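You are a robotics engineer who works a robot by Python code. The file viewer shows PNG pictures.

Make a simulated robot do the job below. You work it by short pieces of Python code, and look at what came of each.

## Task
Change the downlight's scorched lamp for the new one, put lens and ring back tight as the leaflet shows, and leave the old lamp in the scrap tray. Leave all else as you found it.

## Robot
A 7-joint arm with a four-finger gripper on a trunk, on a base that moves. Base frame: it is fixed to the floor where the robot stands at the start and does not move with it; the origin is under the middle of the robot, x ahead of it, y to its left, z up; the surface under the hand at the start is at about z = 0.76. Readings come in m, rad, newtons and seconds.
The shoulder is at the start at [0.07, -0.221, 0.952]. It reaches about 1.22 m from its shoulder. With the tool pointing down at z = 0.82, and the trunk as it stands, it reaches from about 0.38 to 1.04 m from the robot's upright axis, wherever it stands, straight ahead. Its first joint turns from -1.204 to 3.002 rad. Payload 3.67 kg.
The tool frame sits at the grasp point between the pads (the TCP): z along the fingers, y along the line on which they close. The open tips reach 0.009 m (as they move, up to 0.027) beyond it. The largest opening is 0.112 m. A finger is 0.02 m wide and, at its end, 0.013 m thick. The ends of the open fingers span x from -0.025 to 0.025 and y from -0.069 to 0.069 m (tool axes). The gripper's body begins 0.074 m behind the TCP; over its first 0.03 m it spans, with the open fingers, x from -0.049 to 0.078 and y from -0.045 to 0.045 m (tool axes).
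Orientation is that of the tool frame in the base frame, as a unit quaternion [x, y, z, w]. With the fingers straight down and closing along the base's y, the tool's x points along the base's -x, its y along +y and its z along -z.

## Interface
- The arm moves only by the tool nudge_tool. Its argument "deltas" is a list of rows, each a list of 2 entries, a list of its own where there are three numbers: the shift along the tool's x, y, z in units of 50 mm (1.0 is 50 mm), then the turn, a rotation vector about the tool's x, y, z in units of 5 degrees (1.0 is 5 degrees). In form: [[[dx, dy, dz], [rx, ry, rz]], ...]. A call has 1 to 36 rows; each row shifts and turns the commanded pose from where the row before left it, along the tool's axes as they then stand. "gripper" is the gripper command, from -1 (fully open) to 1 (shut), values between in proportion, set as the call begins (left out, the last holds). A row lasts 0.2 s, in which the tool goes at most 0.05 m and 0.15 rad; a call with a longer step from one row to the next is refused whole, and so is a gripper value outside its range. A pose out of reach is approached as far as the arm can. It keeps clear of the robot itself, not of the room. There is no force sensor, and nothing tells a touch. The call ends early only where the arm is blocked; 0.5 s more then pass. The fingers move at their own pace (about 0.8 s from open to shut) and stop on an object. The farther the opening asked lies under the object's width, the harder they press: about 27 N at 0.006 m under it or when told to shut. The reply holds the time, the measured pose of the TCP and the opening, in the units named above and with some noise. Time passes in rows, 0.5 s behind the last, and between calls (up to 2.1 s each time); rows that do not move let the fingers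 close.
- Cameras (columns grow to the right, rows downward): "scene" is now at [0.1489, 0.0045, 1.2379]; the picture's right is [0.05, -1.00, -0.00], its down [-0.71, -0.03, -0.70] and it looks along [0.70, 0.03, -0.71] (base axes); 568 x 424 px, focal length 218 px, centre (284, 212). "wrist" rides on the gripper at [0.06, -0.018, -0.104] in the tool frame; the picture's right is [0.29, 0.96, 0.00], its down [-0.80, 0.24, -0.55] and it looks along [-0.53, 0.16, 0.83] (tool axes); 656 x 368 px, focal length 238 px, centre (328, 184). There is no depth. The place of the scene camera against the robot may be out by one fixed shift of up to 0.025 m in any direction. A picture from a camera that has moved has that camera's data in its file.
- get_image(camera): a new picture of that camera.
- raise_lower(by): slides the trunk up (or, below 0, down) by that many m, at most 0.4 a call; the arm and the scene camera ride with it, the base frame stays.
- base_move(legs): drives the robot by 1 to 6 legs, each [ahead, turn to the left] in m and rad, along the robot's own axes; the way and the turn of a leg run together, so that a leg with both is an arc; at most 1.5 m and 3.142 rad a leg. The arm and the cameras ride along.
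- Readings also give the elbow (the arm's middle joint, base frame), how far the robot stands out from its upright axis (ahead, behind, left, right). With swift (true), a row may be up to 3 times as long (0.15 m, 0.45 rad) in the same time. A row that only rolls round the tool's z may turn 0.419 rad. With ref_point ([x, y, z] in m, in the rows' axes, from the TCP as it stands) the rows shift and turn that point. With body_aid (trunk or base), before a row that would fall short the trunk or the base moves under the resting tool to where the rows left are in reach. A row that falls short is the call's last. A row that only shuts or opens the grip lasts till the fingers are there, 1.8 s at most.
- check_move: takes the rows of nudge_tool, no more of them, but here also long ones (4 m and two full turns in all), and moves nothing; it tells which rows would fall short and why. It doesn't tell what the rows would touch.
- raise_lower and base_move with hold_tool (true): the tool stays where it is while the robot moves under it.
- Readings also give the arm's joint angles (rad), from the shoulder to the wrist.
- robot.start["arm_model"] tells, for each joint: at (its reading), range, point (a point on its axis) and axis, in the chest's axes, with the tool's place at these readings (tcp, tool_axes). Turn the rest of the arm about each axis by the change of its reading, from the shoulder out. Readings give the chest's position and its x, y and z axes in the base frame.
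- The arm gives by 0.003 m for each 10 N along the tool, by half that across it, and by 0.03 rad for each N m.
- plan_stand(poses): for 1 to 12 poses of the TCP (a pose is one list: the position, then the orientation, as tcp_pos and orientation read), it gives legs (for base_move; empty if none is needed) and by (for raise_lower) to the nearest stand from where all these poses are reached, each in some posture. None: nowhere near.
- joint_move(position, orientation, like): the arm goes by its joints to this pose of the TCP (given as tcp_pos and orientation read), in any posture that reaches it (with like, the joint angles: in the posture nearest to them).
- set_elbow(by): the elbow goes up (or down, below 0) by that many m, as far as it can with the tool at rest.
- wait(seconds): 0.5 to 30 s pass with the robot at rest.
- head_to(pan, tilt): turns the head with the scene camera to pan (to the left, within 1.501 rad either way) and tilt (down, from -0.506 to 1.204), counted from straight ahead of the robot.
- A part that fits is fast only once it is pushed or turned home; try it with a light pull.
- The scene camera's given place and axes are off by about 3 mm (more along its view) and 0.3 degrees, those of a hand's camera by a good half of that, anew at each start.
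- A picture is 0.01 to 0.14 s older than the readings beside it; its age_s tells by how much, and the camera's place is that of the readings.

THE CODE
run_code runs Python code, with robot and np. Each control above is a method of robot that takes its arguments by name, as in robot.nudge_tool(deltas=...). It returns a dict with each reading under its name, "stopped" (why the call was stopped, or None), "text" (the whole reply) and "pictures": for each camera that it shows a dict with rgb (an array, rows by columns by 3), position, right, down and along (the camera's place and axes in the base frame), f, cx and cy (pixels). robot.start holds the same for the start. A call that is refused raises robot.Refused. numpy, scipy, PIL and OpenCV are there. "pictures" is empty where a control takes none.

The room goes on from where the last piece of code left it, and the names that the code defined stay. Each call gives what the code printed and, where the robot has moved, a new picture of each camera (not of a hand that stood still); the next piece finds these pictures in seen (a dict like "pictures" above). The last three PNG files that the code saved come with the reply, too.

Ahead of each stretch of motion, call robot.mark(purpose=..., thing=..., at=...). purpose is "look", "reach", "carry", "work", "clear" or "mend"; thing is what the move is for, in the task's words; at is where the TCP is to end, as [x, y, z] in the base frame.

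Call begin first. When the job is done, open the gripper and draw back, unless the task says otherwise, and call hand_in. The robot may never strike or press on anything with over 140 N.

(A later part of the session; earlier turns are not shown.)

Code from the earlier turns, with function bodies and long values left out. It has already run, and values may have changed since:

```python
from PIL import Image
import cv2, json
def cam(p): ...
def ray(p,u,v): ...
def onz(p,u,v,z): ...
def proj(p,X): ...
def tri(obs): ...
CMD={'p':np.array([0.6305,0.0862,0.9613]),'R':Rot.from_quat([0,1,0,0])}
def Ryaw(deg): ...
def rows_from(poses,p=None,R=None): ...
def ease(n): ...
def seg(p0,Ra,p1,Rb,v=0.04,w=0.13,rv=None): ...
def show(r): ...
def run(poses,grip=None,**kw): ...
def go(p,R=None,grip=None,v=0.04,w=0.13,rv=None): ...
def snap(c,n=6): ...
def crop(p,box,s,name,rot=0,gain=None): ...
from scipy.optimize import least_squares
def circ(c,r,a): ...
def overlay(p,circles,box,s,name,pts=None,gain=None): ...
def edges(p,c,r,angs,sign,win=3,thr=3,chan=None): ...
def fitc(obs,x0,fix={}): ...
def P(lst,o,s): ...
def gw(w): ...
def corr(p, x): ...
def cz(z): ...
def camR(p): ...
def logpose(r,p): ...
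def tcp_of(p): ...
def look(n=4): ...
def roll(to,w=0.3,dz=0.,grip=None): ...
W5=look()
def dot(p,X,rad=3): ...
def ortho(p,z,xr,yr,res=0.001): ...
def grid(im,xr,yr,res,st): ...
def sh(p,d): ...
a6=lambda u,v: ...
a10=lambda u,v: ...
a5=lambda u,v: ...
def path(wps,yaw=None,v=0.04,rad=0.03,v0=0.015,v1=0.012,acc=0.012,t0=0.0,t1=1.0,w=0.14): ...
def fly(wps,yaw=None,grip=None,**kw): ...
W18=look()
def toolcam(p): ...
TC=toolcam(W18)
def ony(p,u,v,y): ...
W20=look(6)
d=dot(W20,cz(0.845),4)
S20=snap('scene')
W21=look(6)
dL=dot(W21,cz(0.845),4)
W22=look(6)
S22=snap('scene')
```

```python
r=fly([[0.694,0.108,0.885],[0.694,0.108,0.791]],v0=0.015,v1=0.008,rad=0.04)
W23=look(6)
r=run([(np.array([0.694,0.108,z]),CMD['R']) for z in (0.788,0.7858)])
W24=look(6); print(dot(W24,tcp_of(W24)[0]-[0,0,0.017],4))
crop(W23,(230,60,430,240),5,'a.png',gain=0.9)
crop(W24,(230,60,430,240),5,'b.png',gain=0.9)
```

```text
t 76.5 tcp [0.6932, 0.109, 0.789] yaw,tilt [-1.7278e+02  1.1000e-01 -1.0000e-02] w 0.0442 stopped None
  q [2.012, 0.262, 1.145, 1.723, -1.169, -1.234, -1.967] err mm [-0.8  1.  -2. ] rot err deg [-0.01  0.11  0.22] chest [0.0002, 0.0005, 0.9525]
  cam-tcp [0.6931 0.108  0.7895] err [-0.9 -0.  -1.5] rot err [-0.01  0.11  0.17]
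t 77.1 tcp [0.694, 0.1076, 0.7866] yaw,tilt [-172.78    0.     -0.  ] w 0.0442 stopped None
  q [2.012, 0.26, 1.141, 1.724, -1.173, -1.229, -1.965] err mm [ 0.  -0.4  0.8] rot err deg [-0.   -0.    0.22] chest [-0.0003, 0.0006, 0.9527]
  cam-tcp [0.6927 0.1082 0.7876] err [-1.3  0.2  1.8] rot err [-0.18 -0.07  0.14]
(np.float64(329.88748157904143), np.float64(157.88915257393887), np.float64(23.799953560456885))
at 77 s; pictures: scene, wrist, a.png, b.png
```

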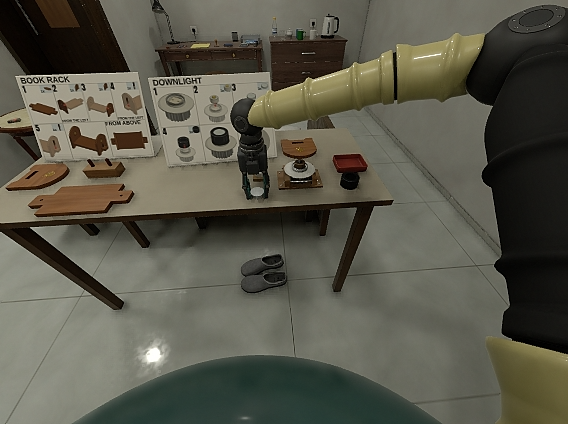

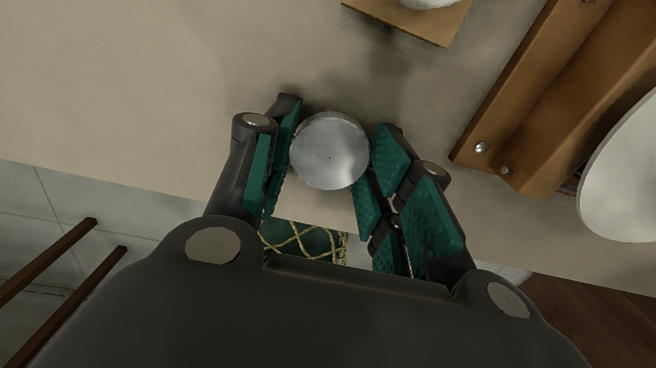

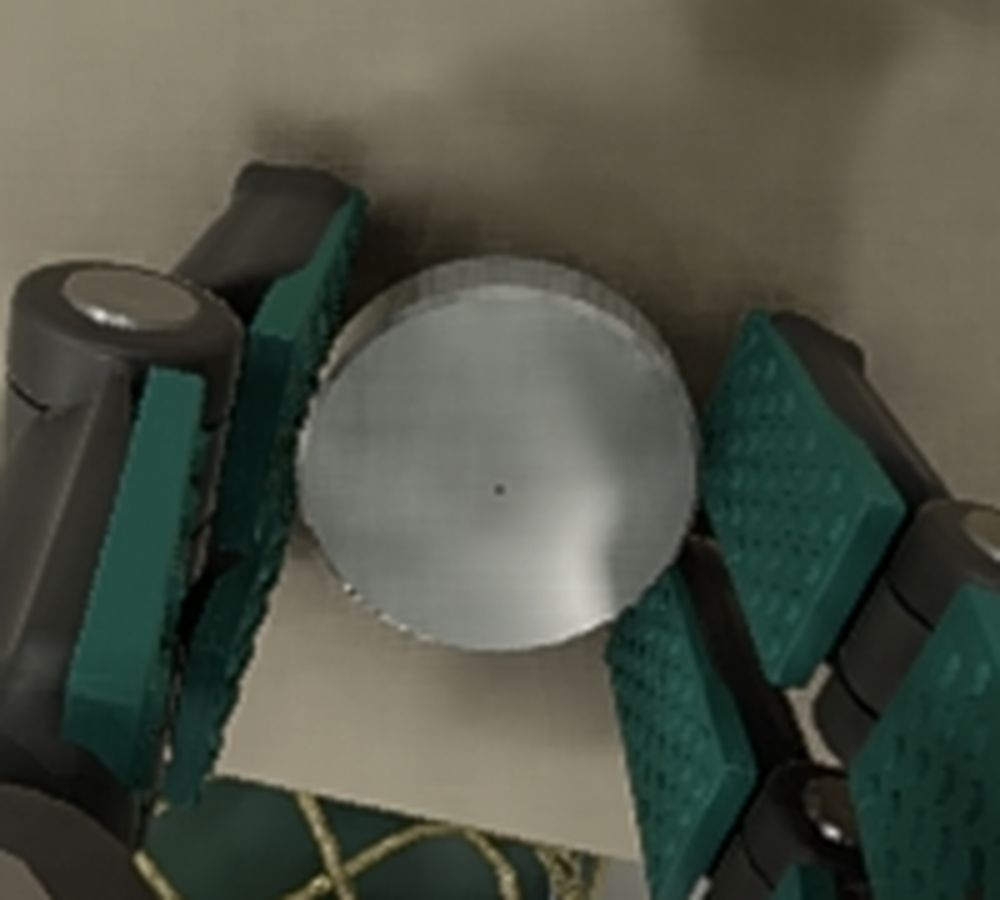

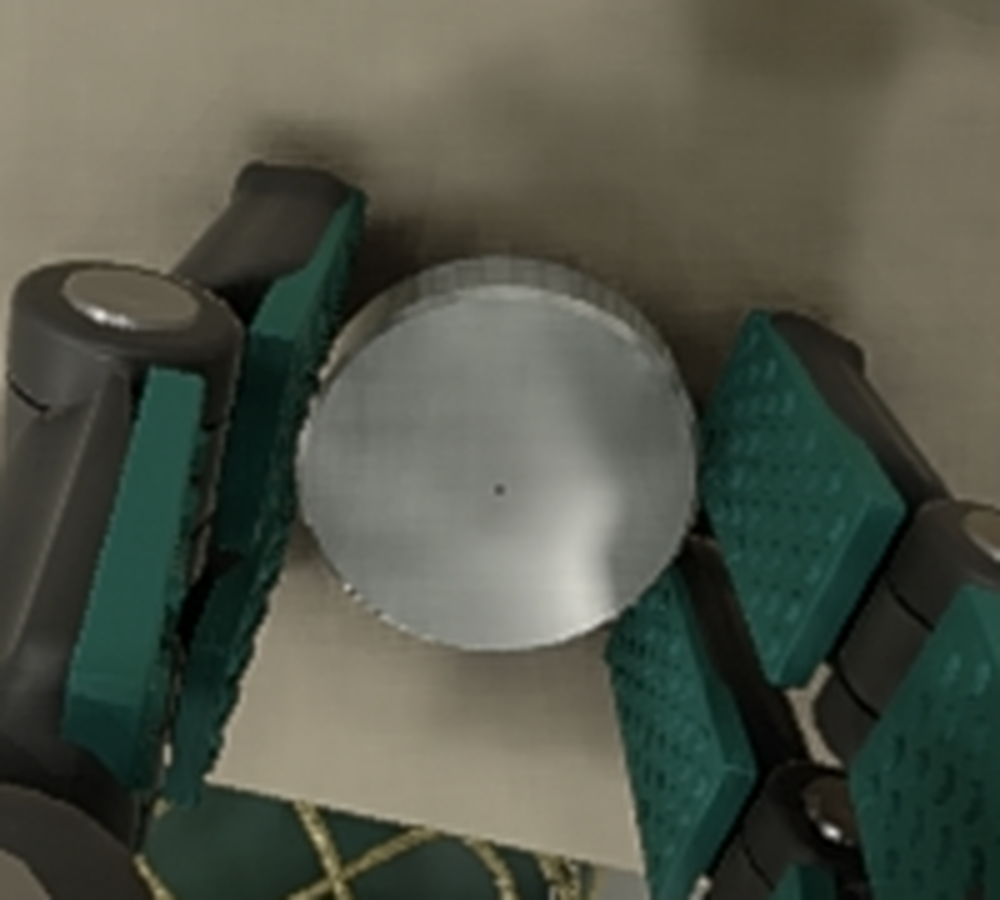

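```python
robot.mark(purpose='clear',thing='lens',at=[0.694,0.108,0.86])
r=run([(CMD['p']+[0,0,0.001],CMD['R'])],grip=gw(0.058))
W25=look(4); dl=dot(W25,tcp_of(W25)[0]-[0,0,0.017],4); print(dl,onz(W25,*dl[:2],0.7705))
robot.mark(purpose='reach',thing='scorched lamp',at=[0.7759,-0.0291,0.852])
r=fly([[0.694,0.108,0.885],[0.7759,-0.0291,0.895],[0.7759,-0.0291,0.878]],v0=0.012,v1=0.012,rad=0.04)
W26=look(8)
crop(W26,(260,70,400,200),8,'a.png',gain=0.6)
```

```text
t 77.7 tcp [0.6934, 0.1079, 0.7861] yaw,tilt [-172.78    0.     -0.  ] w 0.0582 stopped None
  q [2.011, 0.258, 1.14, 1.723, -1.173, -1.229, -1.965] err mm [-0.6 -0.1 -0.7] rot err deg [-0.   -0.    0.22] chest [-0.0, 0.0005, 0.9524]
  cam-tcp [0.6934 0.107  0.7857] err [-0.6 -1.  -1.1] rot err [-0.06 -0.04  0.2 ]
(np.float64(330.49389246720034), np.float64(159.4644984279202), np.float64(30.27483940176782)) [0.69379699 0.10592559 0.7705    ]
t 79.9 tcp [0.7757, -0.0298, 0.8778] yaw,tilt [-172.78    0.     -0.  ] w 0.0582 stopped None
  q [2.079, 0.447, 1.145, 1.613, -1.117, -1.384, -2.244] err mm [-0.2 -0.7 -0.2] rot err deg [-0.   -0.    0.22] chest [0.0002, -0.0005, 0.9505]
  cam-tcp [ 0.7743 -0.0295  0.8752] err [-1.6 -0.4 -2.8] rot err [-0.12  0.02  0.24]
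at 80 s; pictures: scene, wrist, a.png
```

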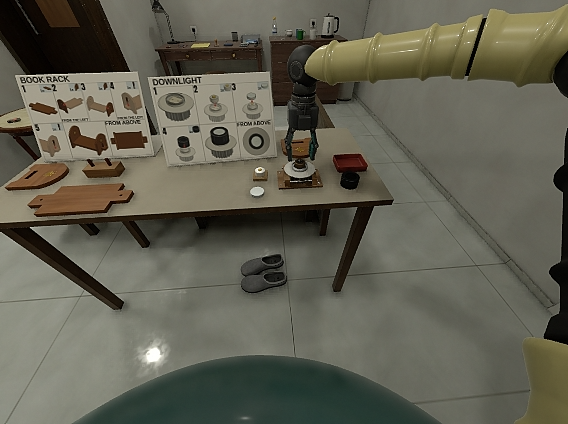

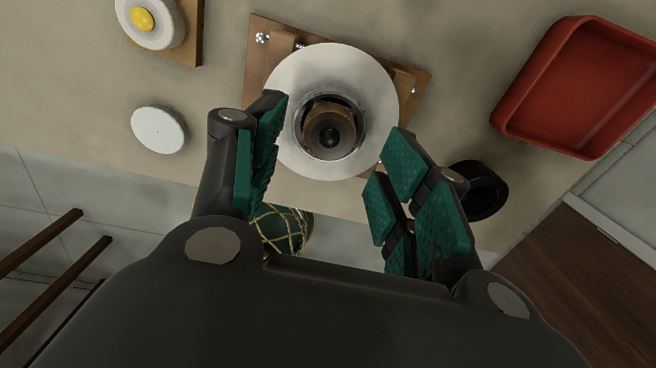

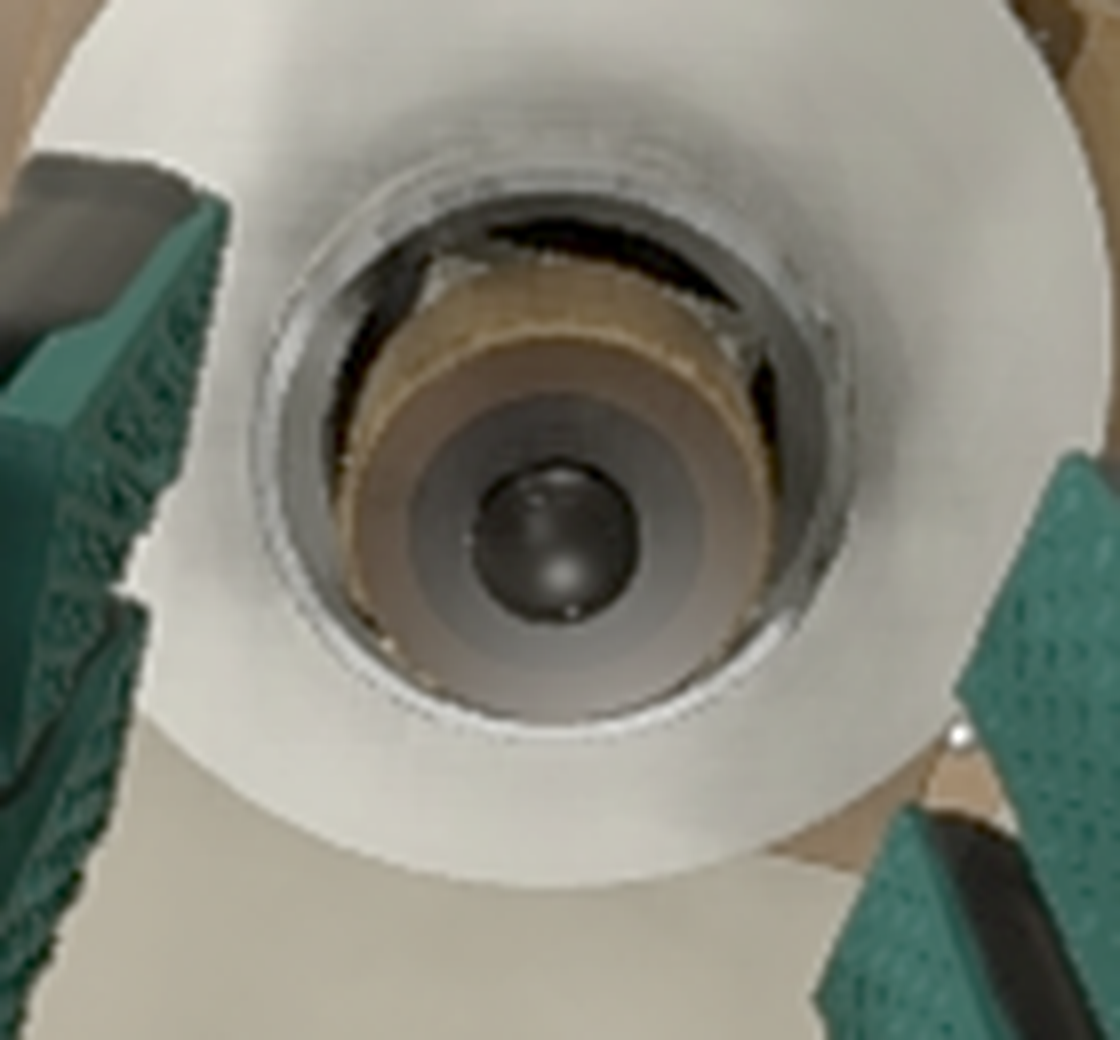

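```python
C=np.array([0.7758,-0.0292]); ZF=0.8045; RF=0.0525
def register(p,verbose=True):
    q=p
    for it,win in enumerate((3,1.8)):
        e=edges(q,cz(ZF),RF,np.arange(0,360,3),-1,thr=10,win=win,chan=[0.1,0.1,0.8])
        # keep points whose inner side is bright and grey (flange)
        c=proj(q,cz(ZF)); ins=e+(c-e)/np.linalg.norm(c-e,axis=1)[:,None]*2.5; out=e-(c-e)/np.linalg.norm(c-e,axis=1)[:,None]*2.5
        col=p['rgb'][np.clip(ins[:,1].astype(int),0,367),np.clip(ins[:,0].astype(int),0,655)].astype(float)
        co=p['rgb'][np.clip(out[:,1].astype(int),0,367),np.clip(out[:,0].astype(int),0,655)].astype(float)
        ok=(col.min(1)>95)&(col[:,0]-col[:,2]<28)&(col[:,0]>col[:,1]-8)&(co[:,0]>co[:,2]+8)&(e[:,1]>2); e=e[ok]
        f=lambda d: np.r_[(np.linalg.norm(np.array([onz(sh(p,d),u,v,ZF) for u,v in e])[:,:2]-C,axis=1)-RF)*1000,d*100]
        s=least_squares(f,np.zeros(3),loss='cauchy',f_scale=0.15,x_scale=0.001); q=sh(p,s.x)
    if verbose: print('  reg shift mm',(s.x*1000).round(2),'n',len(e),'med res',np.median(np.abs(s.fun)).round(3))
    q['e']=e; return q
for n in ('W1','W2','W19','W20','W21','W22','W26'):
    print(n,end=''); globals()[n+'r']=register(globals()[n])
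lt=P([(338,520),(365,420),(440,345),(555,320),(670,350),(750,430),(778,525),(745,630),(665,695),(555,723),(440,695),(365,620)],(260,70),8)
print('lamp top',fitc([(W26r,lt)],[*C,0.836,0.018],{'r':0.018}),fitc([(W26r,lt)],[*C,0.836,0.018],{'x':C[0],'y':C[1]}))
lb=P([(400,335),(470,278),(560,258),(650,280),(720,335)],(260,70),8)
print('lamp bottom',fitc([(W26r,lb)],[*C,0.82,0.018],{'x':C[0],'y':C[1],'r':0.018}))
ni=P([(278,440),(305,330),(400,232),(555,192),(700,228),(800,335),(830,440),(805,560),(310,560)],(260,70),8)
print('neck in',fitc([(W26r,ni)],[*C,0.82,0.024],{'x':C[0],'y':C[1]}))
overlay(W26r,[(cz(ZF),RF),(cz(0.821),0.0243),(cz(0.837),0.018)],(250,30,410,200),6,'a.png',pts=W26r['e'],gain=0.7)
```

```text
W1  reg shift mm [ 0.83 -0.93  0.25] n 91 med res 0.104
W2  reg shift mm [ 0.03 -0.11 -0.07] n 84 med res 0.056
W19  reg shift mm [-0.15  0.39  0.21] n 66 med res 0.069
W20  reg shift mm [-0.58  1.14 -0.02] n 72 med res 0.048
W21  reg shift mm [-0.99  0.1  -0.11] n 67 med res 0.032
W22  reg shift mm [0.34 0.35 0.99] n 59 med res 0.047
W26  reg shift mm [0.29 0.55 1.72] n 85 med res 0.071
lamp top (array([ 0.77591907, -0.02910979,  0.83185757,  0.018     ]), 0.2501139294513468) (array([ 0.7758    , -0.0292    ,  0.83152085,  0.01804436]), 0.24832562859884946)
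lamp bottom (array([ 0.7758   , -0.0292   ,  0.8146427,  0.018    ]), 0.2179684581006785)
neck in (array([ 0.7758    , -0.0292    ,  0.81751643,  0.0244411 ]), 0.2867713962403698)
at 80 s; pictures: a.png
```

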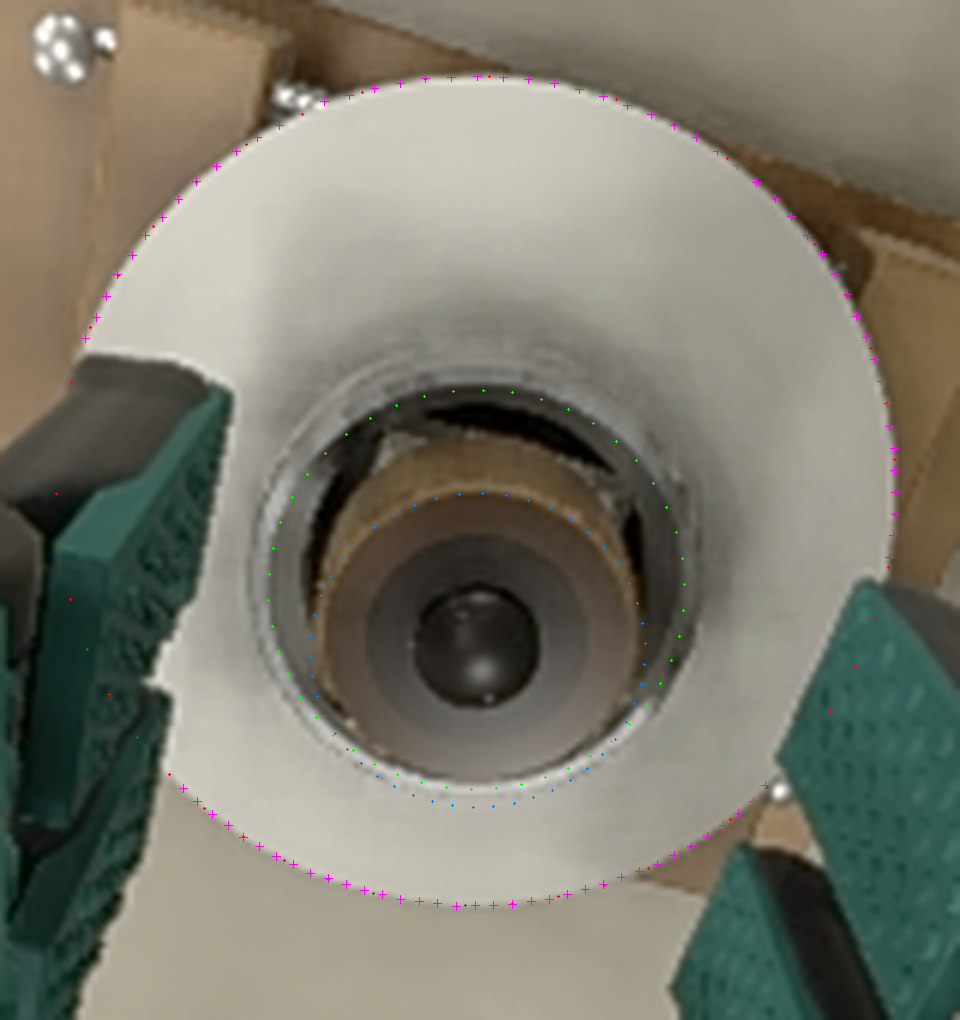

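```python
r=fly([[0.7762,-0.0287,0.8492]],grip=gw(0.05),v0=0.012,v1=0.006)
r=run([(CMD['p'],CMD['R'])],grip=1)
W27=look(6); W27r=register(W27); print(tcp_of(W27r)[0]); OLD_CMD=CMD['p'].copy()
robot.mark(purpose='work',thing='pull the scorched lamp out',at=[0.7762,-0.0287,0.857])
r=run([(CMD['p']+[0,0,z],CMD['R']) for z in (0.002,0.004,0.006,0.008)])
W28=look(6); W28r=register(W28); print(tcp_of(W28r)[0])
crop(W27,(260,70,400,200),7,'a.png',gain=0.6)
crop(W28,(260,70,400,200),7,'b.png',gain=0.6)
```

```text
t 80.9 tcp [0.7759, -0.0294, 0.8494] yaw,tilt [-1.7278e+02  1.1000e-01 -1.2000e-01] w 0.0497 stopped None
  q [2.047, 0.447, 1.134, 1.625, -1.147, -1.354, -2.232] err mm [-0.3 -0.7  0.2] rot err deg [-0.12  0.11  0.22] chest [-0.0012, -0.0001, 0.9519]
t 82.4 tcp [0.7762, -0.0282, 0.8501] yaw,tilt [-172.78    0.     -0.  ] w 0.0338 stopped None
  q [2.047, 0.449, 1.134, 1.625, -1.145, -1.353, -2.234] err mm [0.  0.5 0.9] rot err deg [-0.   -0.    0.22] chest [-0.0015, 0.0, 0.9519]
  cam-tcp [ 0.7764 -0.0285  0.8486] err [ 0.2  0.2 -0.6] rot err [-0.03 -0.02  0.3 ]
  reg shift mm [-0.72  0.07  0.21] n 72 med res 0.052
[ 0.77564289 -0.02843552  0.84880276]
t 83.7 tcp [0.7764, -0.0295, 0.8556] yaw,tilt [-172.78    0.     -0.  ] w 0.0338 stopped None
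  q [2.056, 0.449, 1.136, 1.623, -1.138, -1.36, -2.238] err mm [ 0.2 -0.8 -1.6] rot err deg [-0.   -0.    0.22] chest [-0.0013, -0.0001, 0.9519]
  cam-tcp [ 0.7764 -0.0308  0.8549] err [ 0.2 -2.1 -2.3] rot err [ 0.04 -0.01  0.22]
  reg shift mm [-0.8   1.85  0.54] n 73 med res 0.055
[ 0.77561219 -0.02890079  0.85543069]
at 84 s; pictures: scene, wrist, a.png, b.png
```

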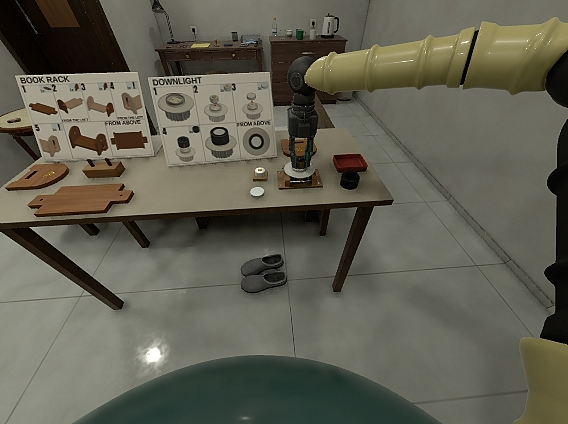

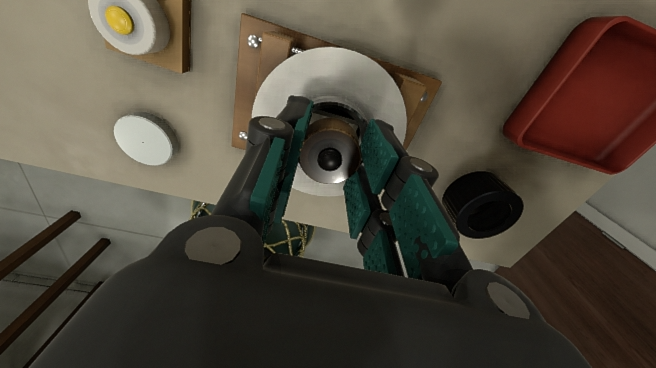

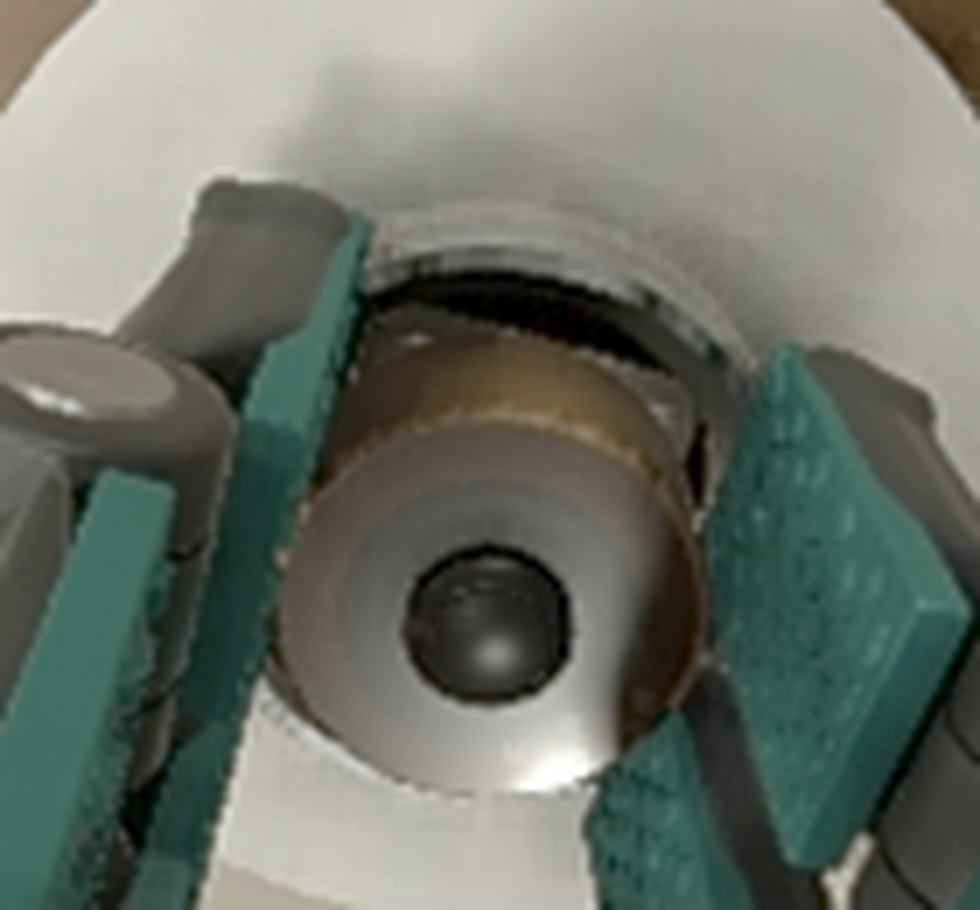

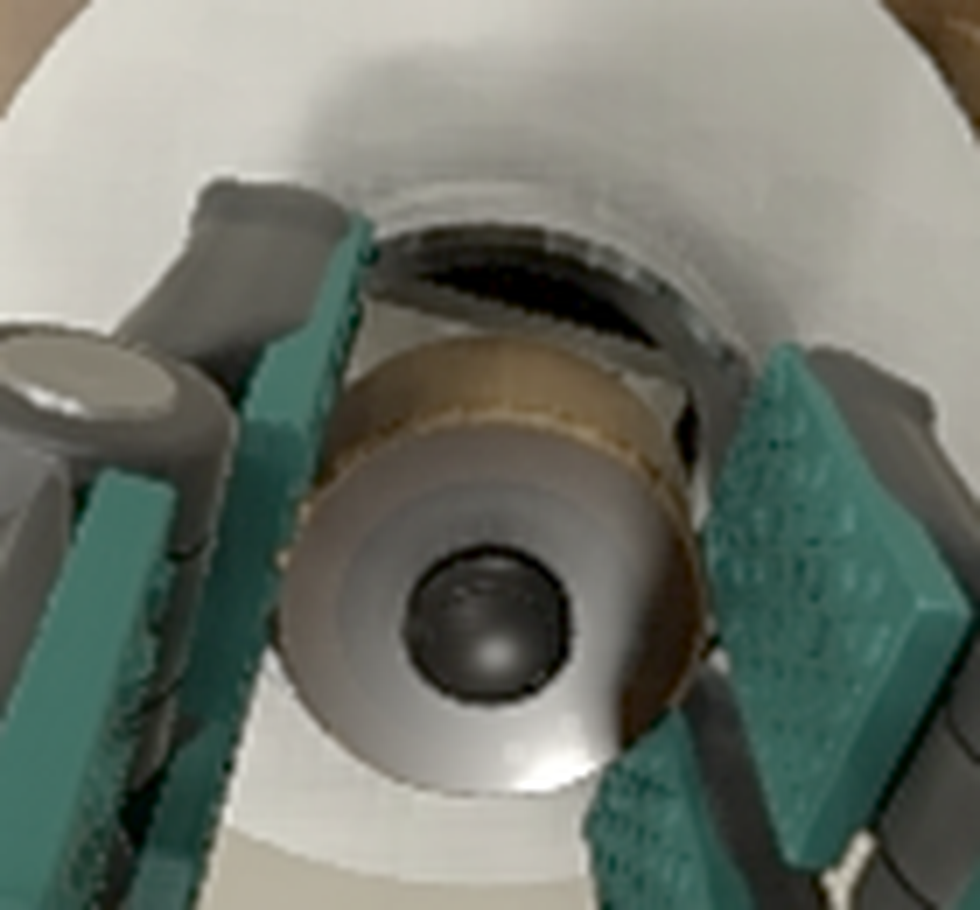

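```python
xr=(0.80,0.96);yr=(-0.32,-0.14)
ims=[grid(ortho(W,z,xr,yr,0.0004),xr,yr,0.0004,0.02) for z in (0.785,0.76) for W in (W5,W26r,W19r)]
hh=min(i.shape[0] for i in ims)
Image.fromarray(np.vstack([np.hstack(ims[:3]),np.hstack(ims[3:])])).save('a.png')
```

```text
at 84 s; pictures: a.png
```

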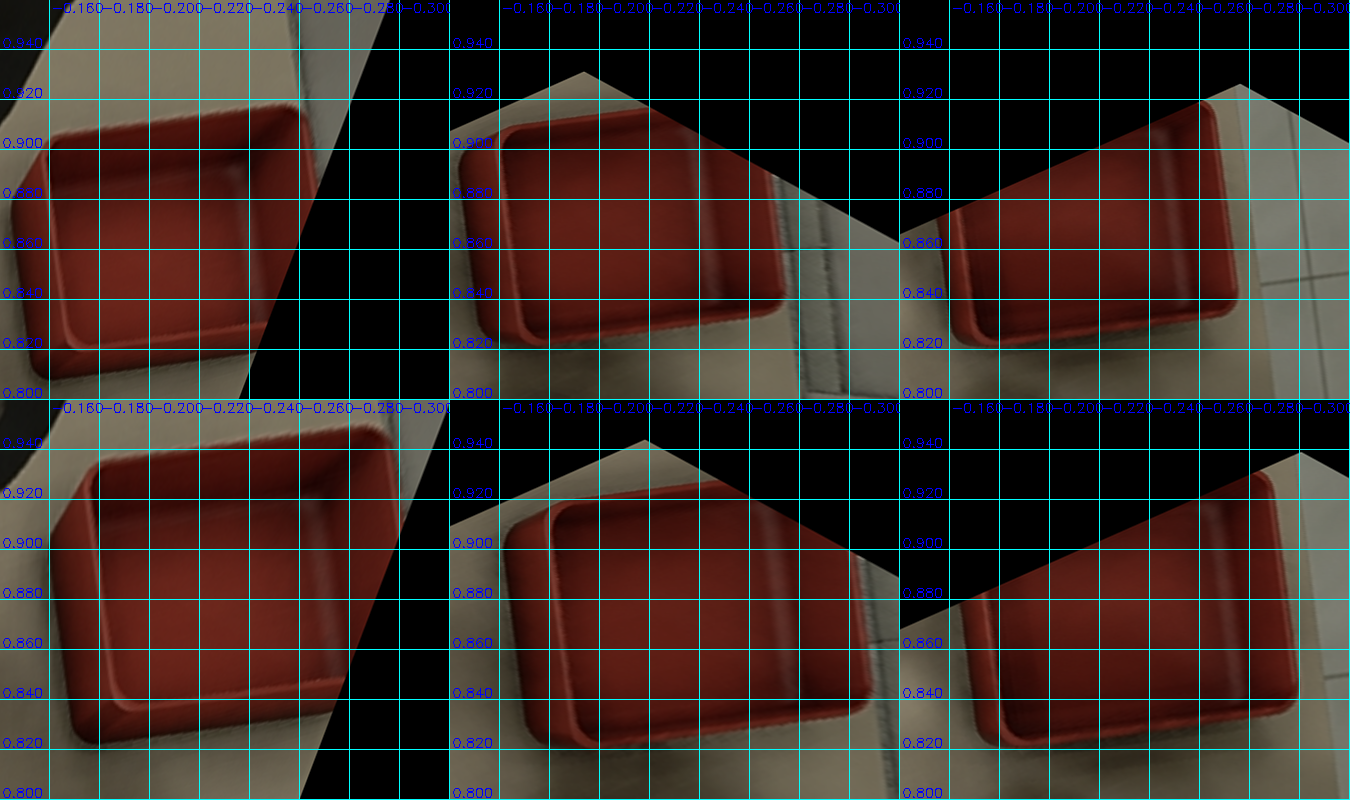

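```python
robot.mark(purpose='carry',thing='scorched lamp, to the scrap tray',at=[0.870,-0.217,0.806])
r=fly([[0.7762,-0.0287,0.90],[0.870,-0.217,0.885],[0.870,-0.217,0.810]],v0=0.008,v1=0.008,acc=0.01,rad=0.025)
W29=look(6); S29=snap('scene',8)
crop(W29,(230,60,430,240),5,'a.png',gain=0.7)
crop(S29,(275,140,380,195),11,'b.png',gain=0.8)
```

```text
t 86.6 tcp [0.8714, -0.2169, 0.8094] yaw,tilt [-1.7278e+02  1.1000e-01 -1.0000e-02] w 0.0338 stopped None
  q [1.974, 0.613, 1.075, 1.428, -1.204, -1.381, -2.571] err mm [ 1.4  0.1 -0.6] rot err deg [-0.01  0.11  0.22] chest [-0.0003, -0.0004, 0.9502]
  cam-tcp [ 0.8697 -0.2174  0.8082] err [-0.3 -0.4 -1.8] rot err [0.   0.05 0.22]
at 87 s; pictures: scene, wrist, a.png, b.png
```

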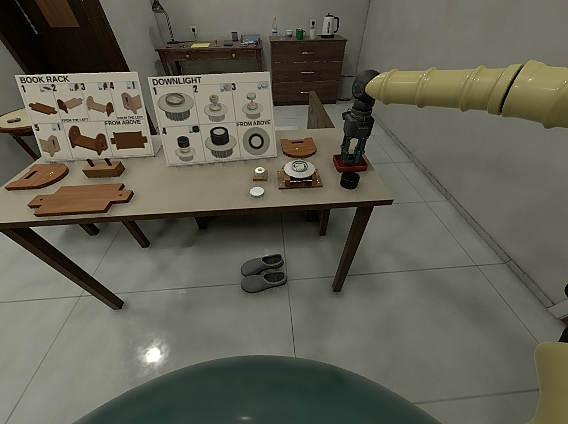

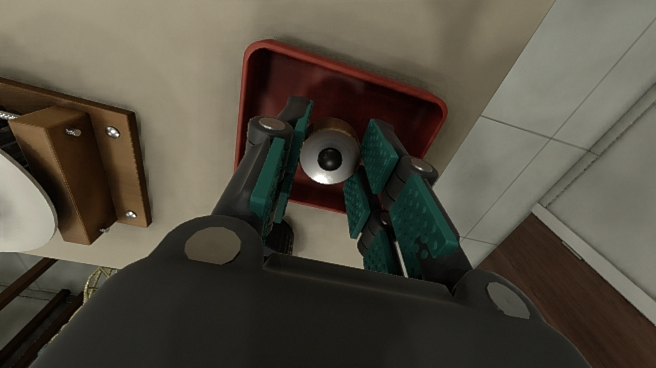

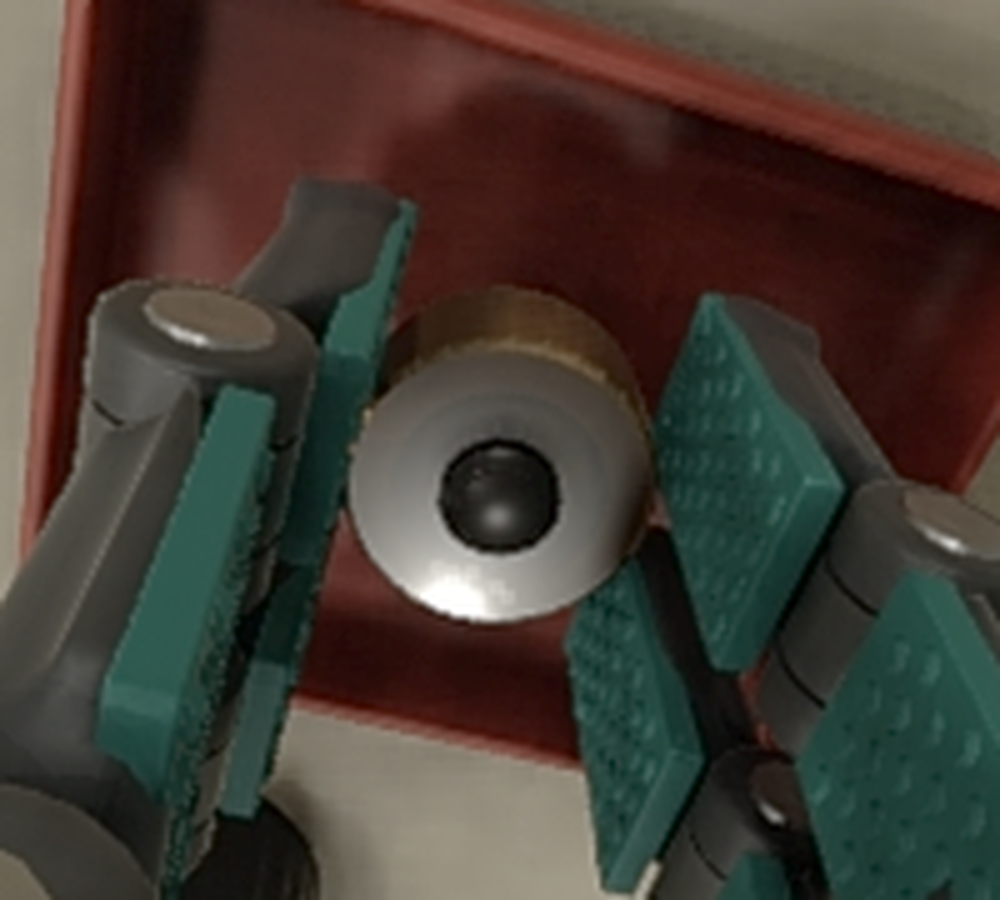

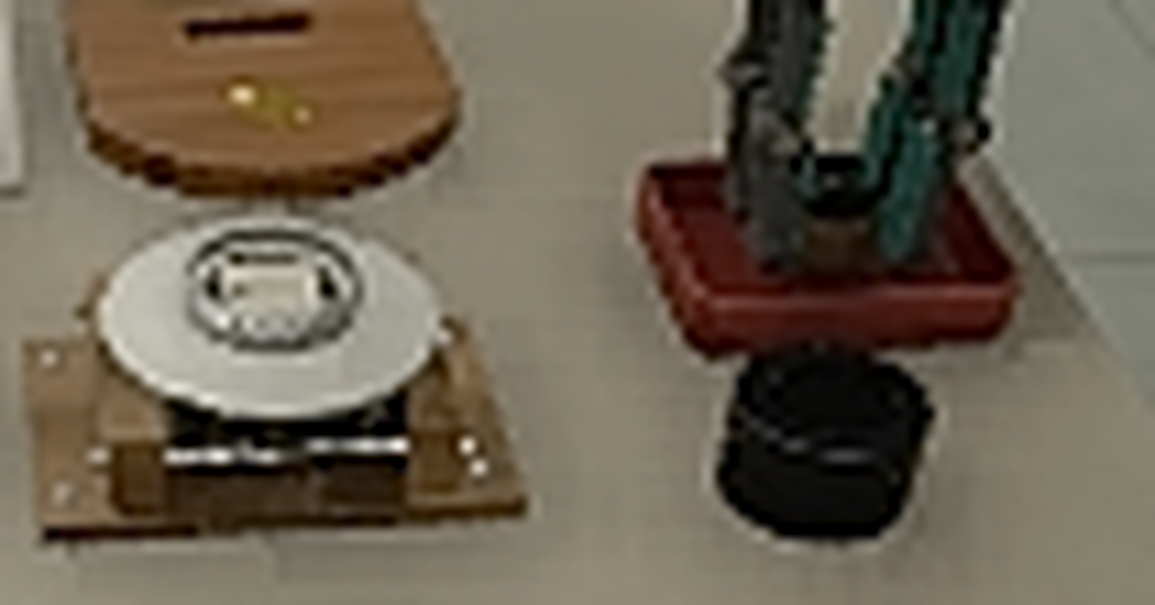

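```python
r=run([(np.array([0.870,-0.217,z]),CMD['R']) for z in (0.806,0.803)])
W30=look(6)
# true sinking from the picture: shift of static tray corner
def flow(Wa,Wb,box):
    a=cv2.cvtColor(Wa['rgb'],cv2.COLOR_RGB2GRAY); b=cv2.cvtColor(Wb['rgb'],cv2.COLOR_RGB2GRAY)
    m=np.zeros_like(a); m[box[1]:box[3],box[0]:box[2]]=255
    p0=cv2.goodFeaturesToTrack(a,20,0.05,6,mask=m); p1,st,_=cv2.calcOpticalFlowPyrLK(a,b,p0,None,winSize=(11,11),maxLevel=2)
    return p0[st[:,0]==1,0]+.5,p1[st[:,0]==1,0]+.5
p0,p1=flow(W29,W30,(60,100,160,240))
X=np.array([onz(W29,u,v,0.768) for u,v in p0])
s=least_squares(lambda d:(proj(sh(W29,[0,0,d[0]]),X)-p1).ravel(),[0.],loss='cauchy'); print('dz',s.x)
crop(W30,(230,60,430,240),5,'a.png',gain=0.7)
```

```text
t 87.3 tcp [0.8702, -0.2174, 0.8043] yaw,tilt [-172.78    0.     -0.  ] w 0.0338 stopped None
  q [1.97, 0.611, 1.072, 1.426, -1.206, -1.374, -2.571] err mm [ 0.2 -0.4  1.3] rot err deg [-0.   -0.    0.22] chest [-0.0007, -0.0004, 0.9504]
  cam-tcp [ 0.87   -0.2181  0.8049] err [-0.  -1.1  1.9] rot err [-0.07  0.05  0.23]
dz [-0.00424262]
at 87 s; pictures: scene, wrist, a.png
```

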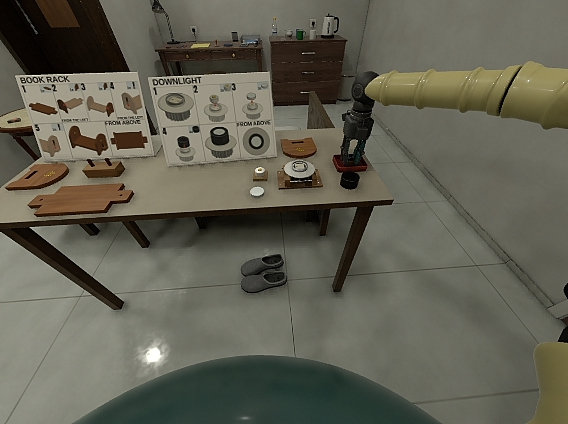

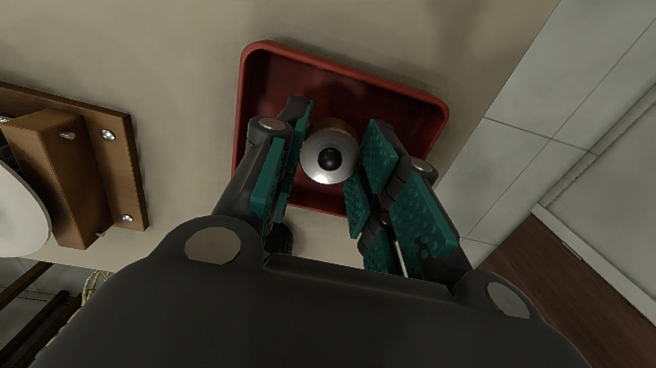

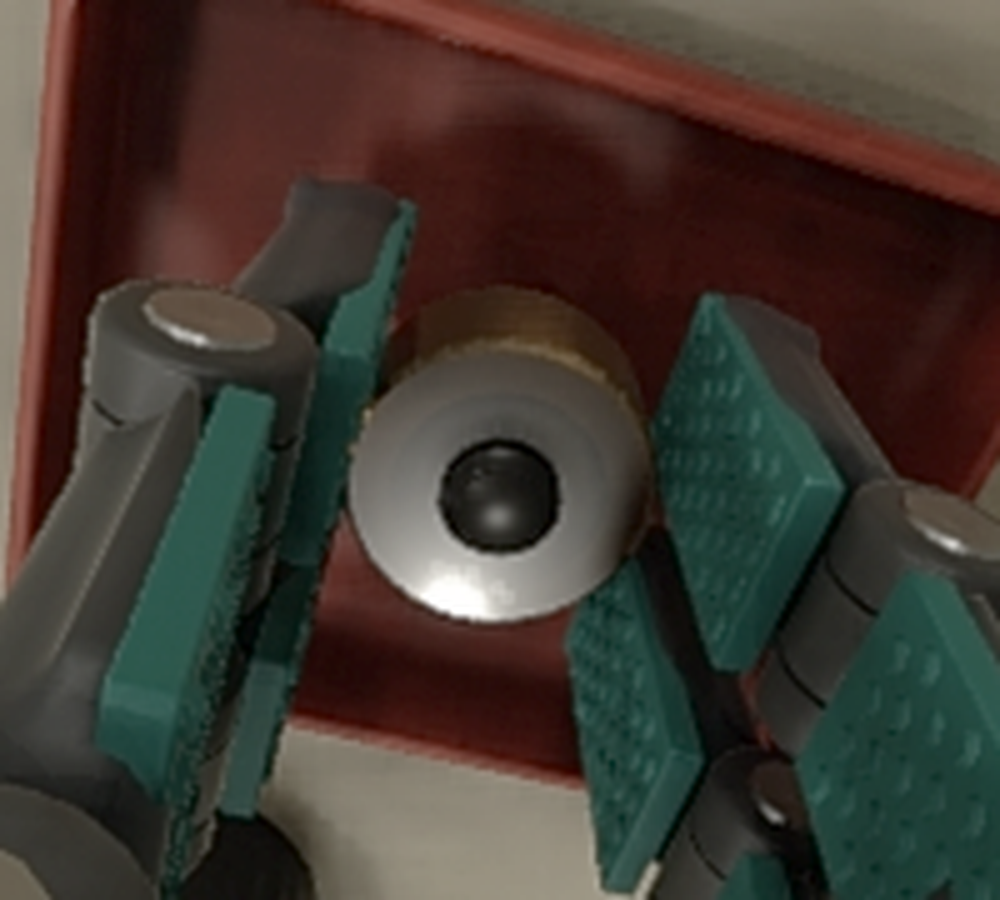

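```python
robot.mark(purpose='clear',thing='scorched lamp',at=[0.870,-0.217,0.87])
r=run([(CMD['p']+[0,0,0.0015],CMD['R'])],grip=gw(0.054))
robot.mark(purpose='reach',thing='new lamp',at=[0.7843,0.110,0.804])
r=fly([[0.870,-0.217,0.875],[0.778,-0.035,0.868]],v0=0.012,v1=0.02,rad=0.04)
W31=look(10); W31r=register(W31)
crop(W31,(270,60,390,170),9,'a.png',gain=0.8)
xr=(C[0]-0.035,C[0]+0.035);yr=(C[1]-0.035,C[1]+0.035)
Image.fromarray(grid(ortho(W31r,0.8145,xr,yr,0.00008),xr,yr,0.00008,0.01)).save('b.png')
```

```text
t 88.1 tcp [0.8718, -0.218, 0.8033] yaw,tilt [-172.78    0.     -0.  ] w 0.0535 stopped None
  q [1.97, 0.613, 1.07, 1.429, -1.206, -1.372, -2.571] err mm [ 1.8 -1.  -1.2] rot err deg [-0.   -0.    0.22] chest [-0.0002, -0.0005, 0.9502]
t 90.4 tcp [0.7768, -0.0354, 0.8679] yaw,tilt [-1.7278e+02 -1.2000e-01 -1.1000e-01] w 0.0535 stopped None
  q [2.059, 0.457, 1.148, 1.616, -1.138, -1.381, -2.244] err mm [-1.2 -0.4 -0.1] rot err deg [-0.11 -0.12  0.22] chest [-0.0008, 0.0012, 0.9518]
  cam-tcp [ 0.7774 -0.0351  0.8672] err [-0.6 -0.1 -0.8] rot err [-0.13 -0.03  0.23]
  reg shift mm [-0.08  0.27 -0.61] n 85 med res 0.072
at 90 s; pictures: scene, wrist, a.png, b.png
```

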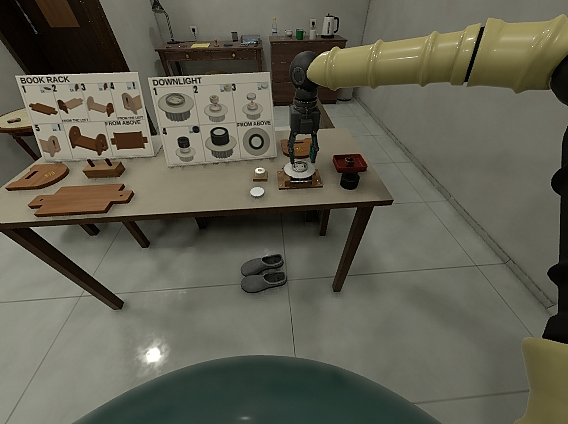

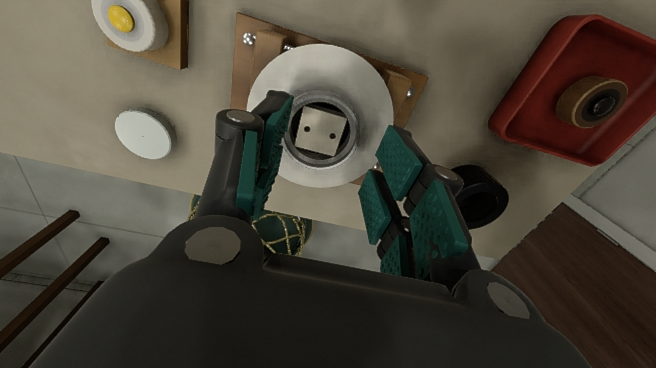

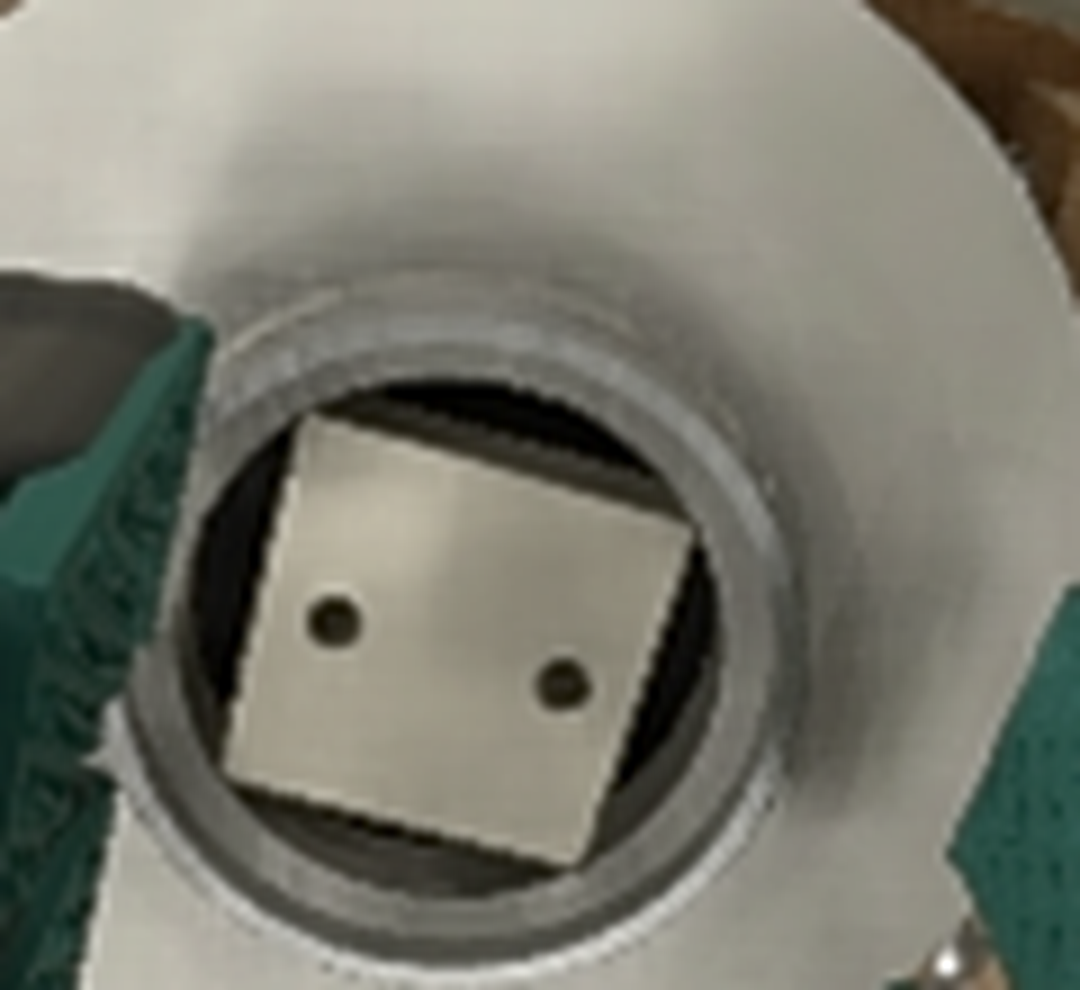

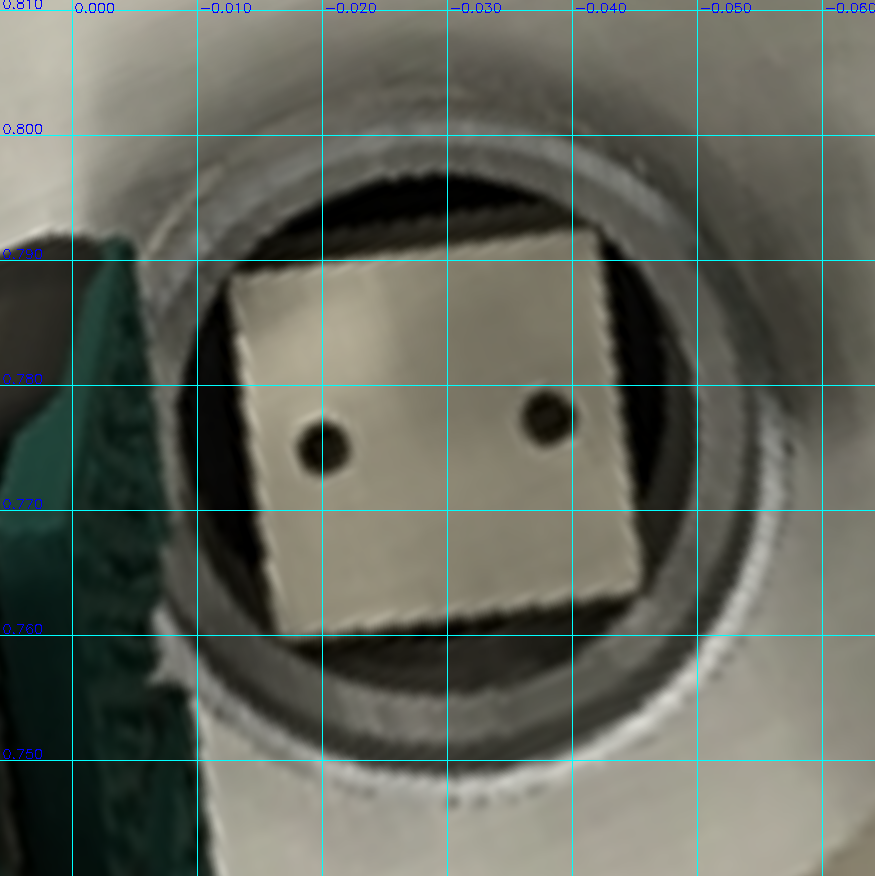

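```python
def blob(p,X,z,rad=0.004,res=0.0001):
    xr=(X[0]-rad,X[0]+rad);yr=(X[1]-rad,X[1]+rad); g=ortho(p,z,xr,yr,res).astype(float).mean(2)
    bg=np.median(np.r_[g[0],g[-1],g[:,0],g[:,-1]]); w=np.clip((bg-g)/(bg-g.min())-0.3,0,0.4)
    ii,jj=np.mgrid[:g.shape[0],:g.shape[1]]
    return np.array([xr[1]-((w*ii).sum()/w.sum()+.5)*res,yr[1]-((w*jj).sum()/w.sum()+.5)*res]),2*np.sqrt((w>0.2).sum()/np.pi)*res
h1,d1=blob(W31r,(0.775,-0.0201),0.8145);h2,d2=blob(W31r,(0.7774,-0.0381),0.8145)
print(h1,h2,d1,d2,(h1+h2)/2,np.degrees(np.arctan2(-(h1-h2)[0],(h1-h2)[1])),np.linalg.norm(h1-h2))
r=fly([[0.7843,0.1103,0.868],[0.7843,0.1103,0.826]],yaw=185,v0=0.02,v1=0.012,rad=0.035)
W32=look(8)
crop(W32,(260,70,400,200),8,'a.png',gain=0.9)
```

```text
[ 0.77488442 -0.02008537] [ 0.77736414 -0.03807385] 0.003947714785487725 0.004102709687681893 [ 0.77612428 -0.02907961] 7.8487613464828785 0.018158595428177503
t 92.2 tcp [0.7817, 0.1098, 0.8236] yaw,tilt [-174.73    0.     -0.  ] w 0.0535 stopped None
  q [1.991, 0.211, 1.159, 1.471, -1.115, -1.321, -2.119] err mm [-2.6 -0.5 -2.4] rot err deg [-0.   -0.    0.27] chest [0.0009, 0.0002, 0.9513]
  cam-tcp [0.782  0.1105 0.8233] err [-2.3  0.2 -2.7] rot err [0.14 0.02 0.36]
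at 92 s; pictures: scene, wrist, a.png
```

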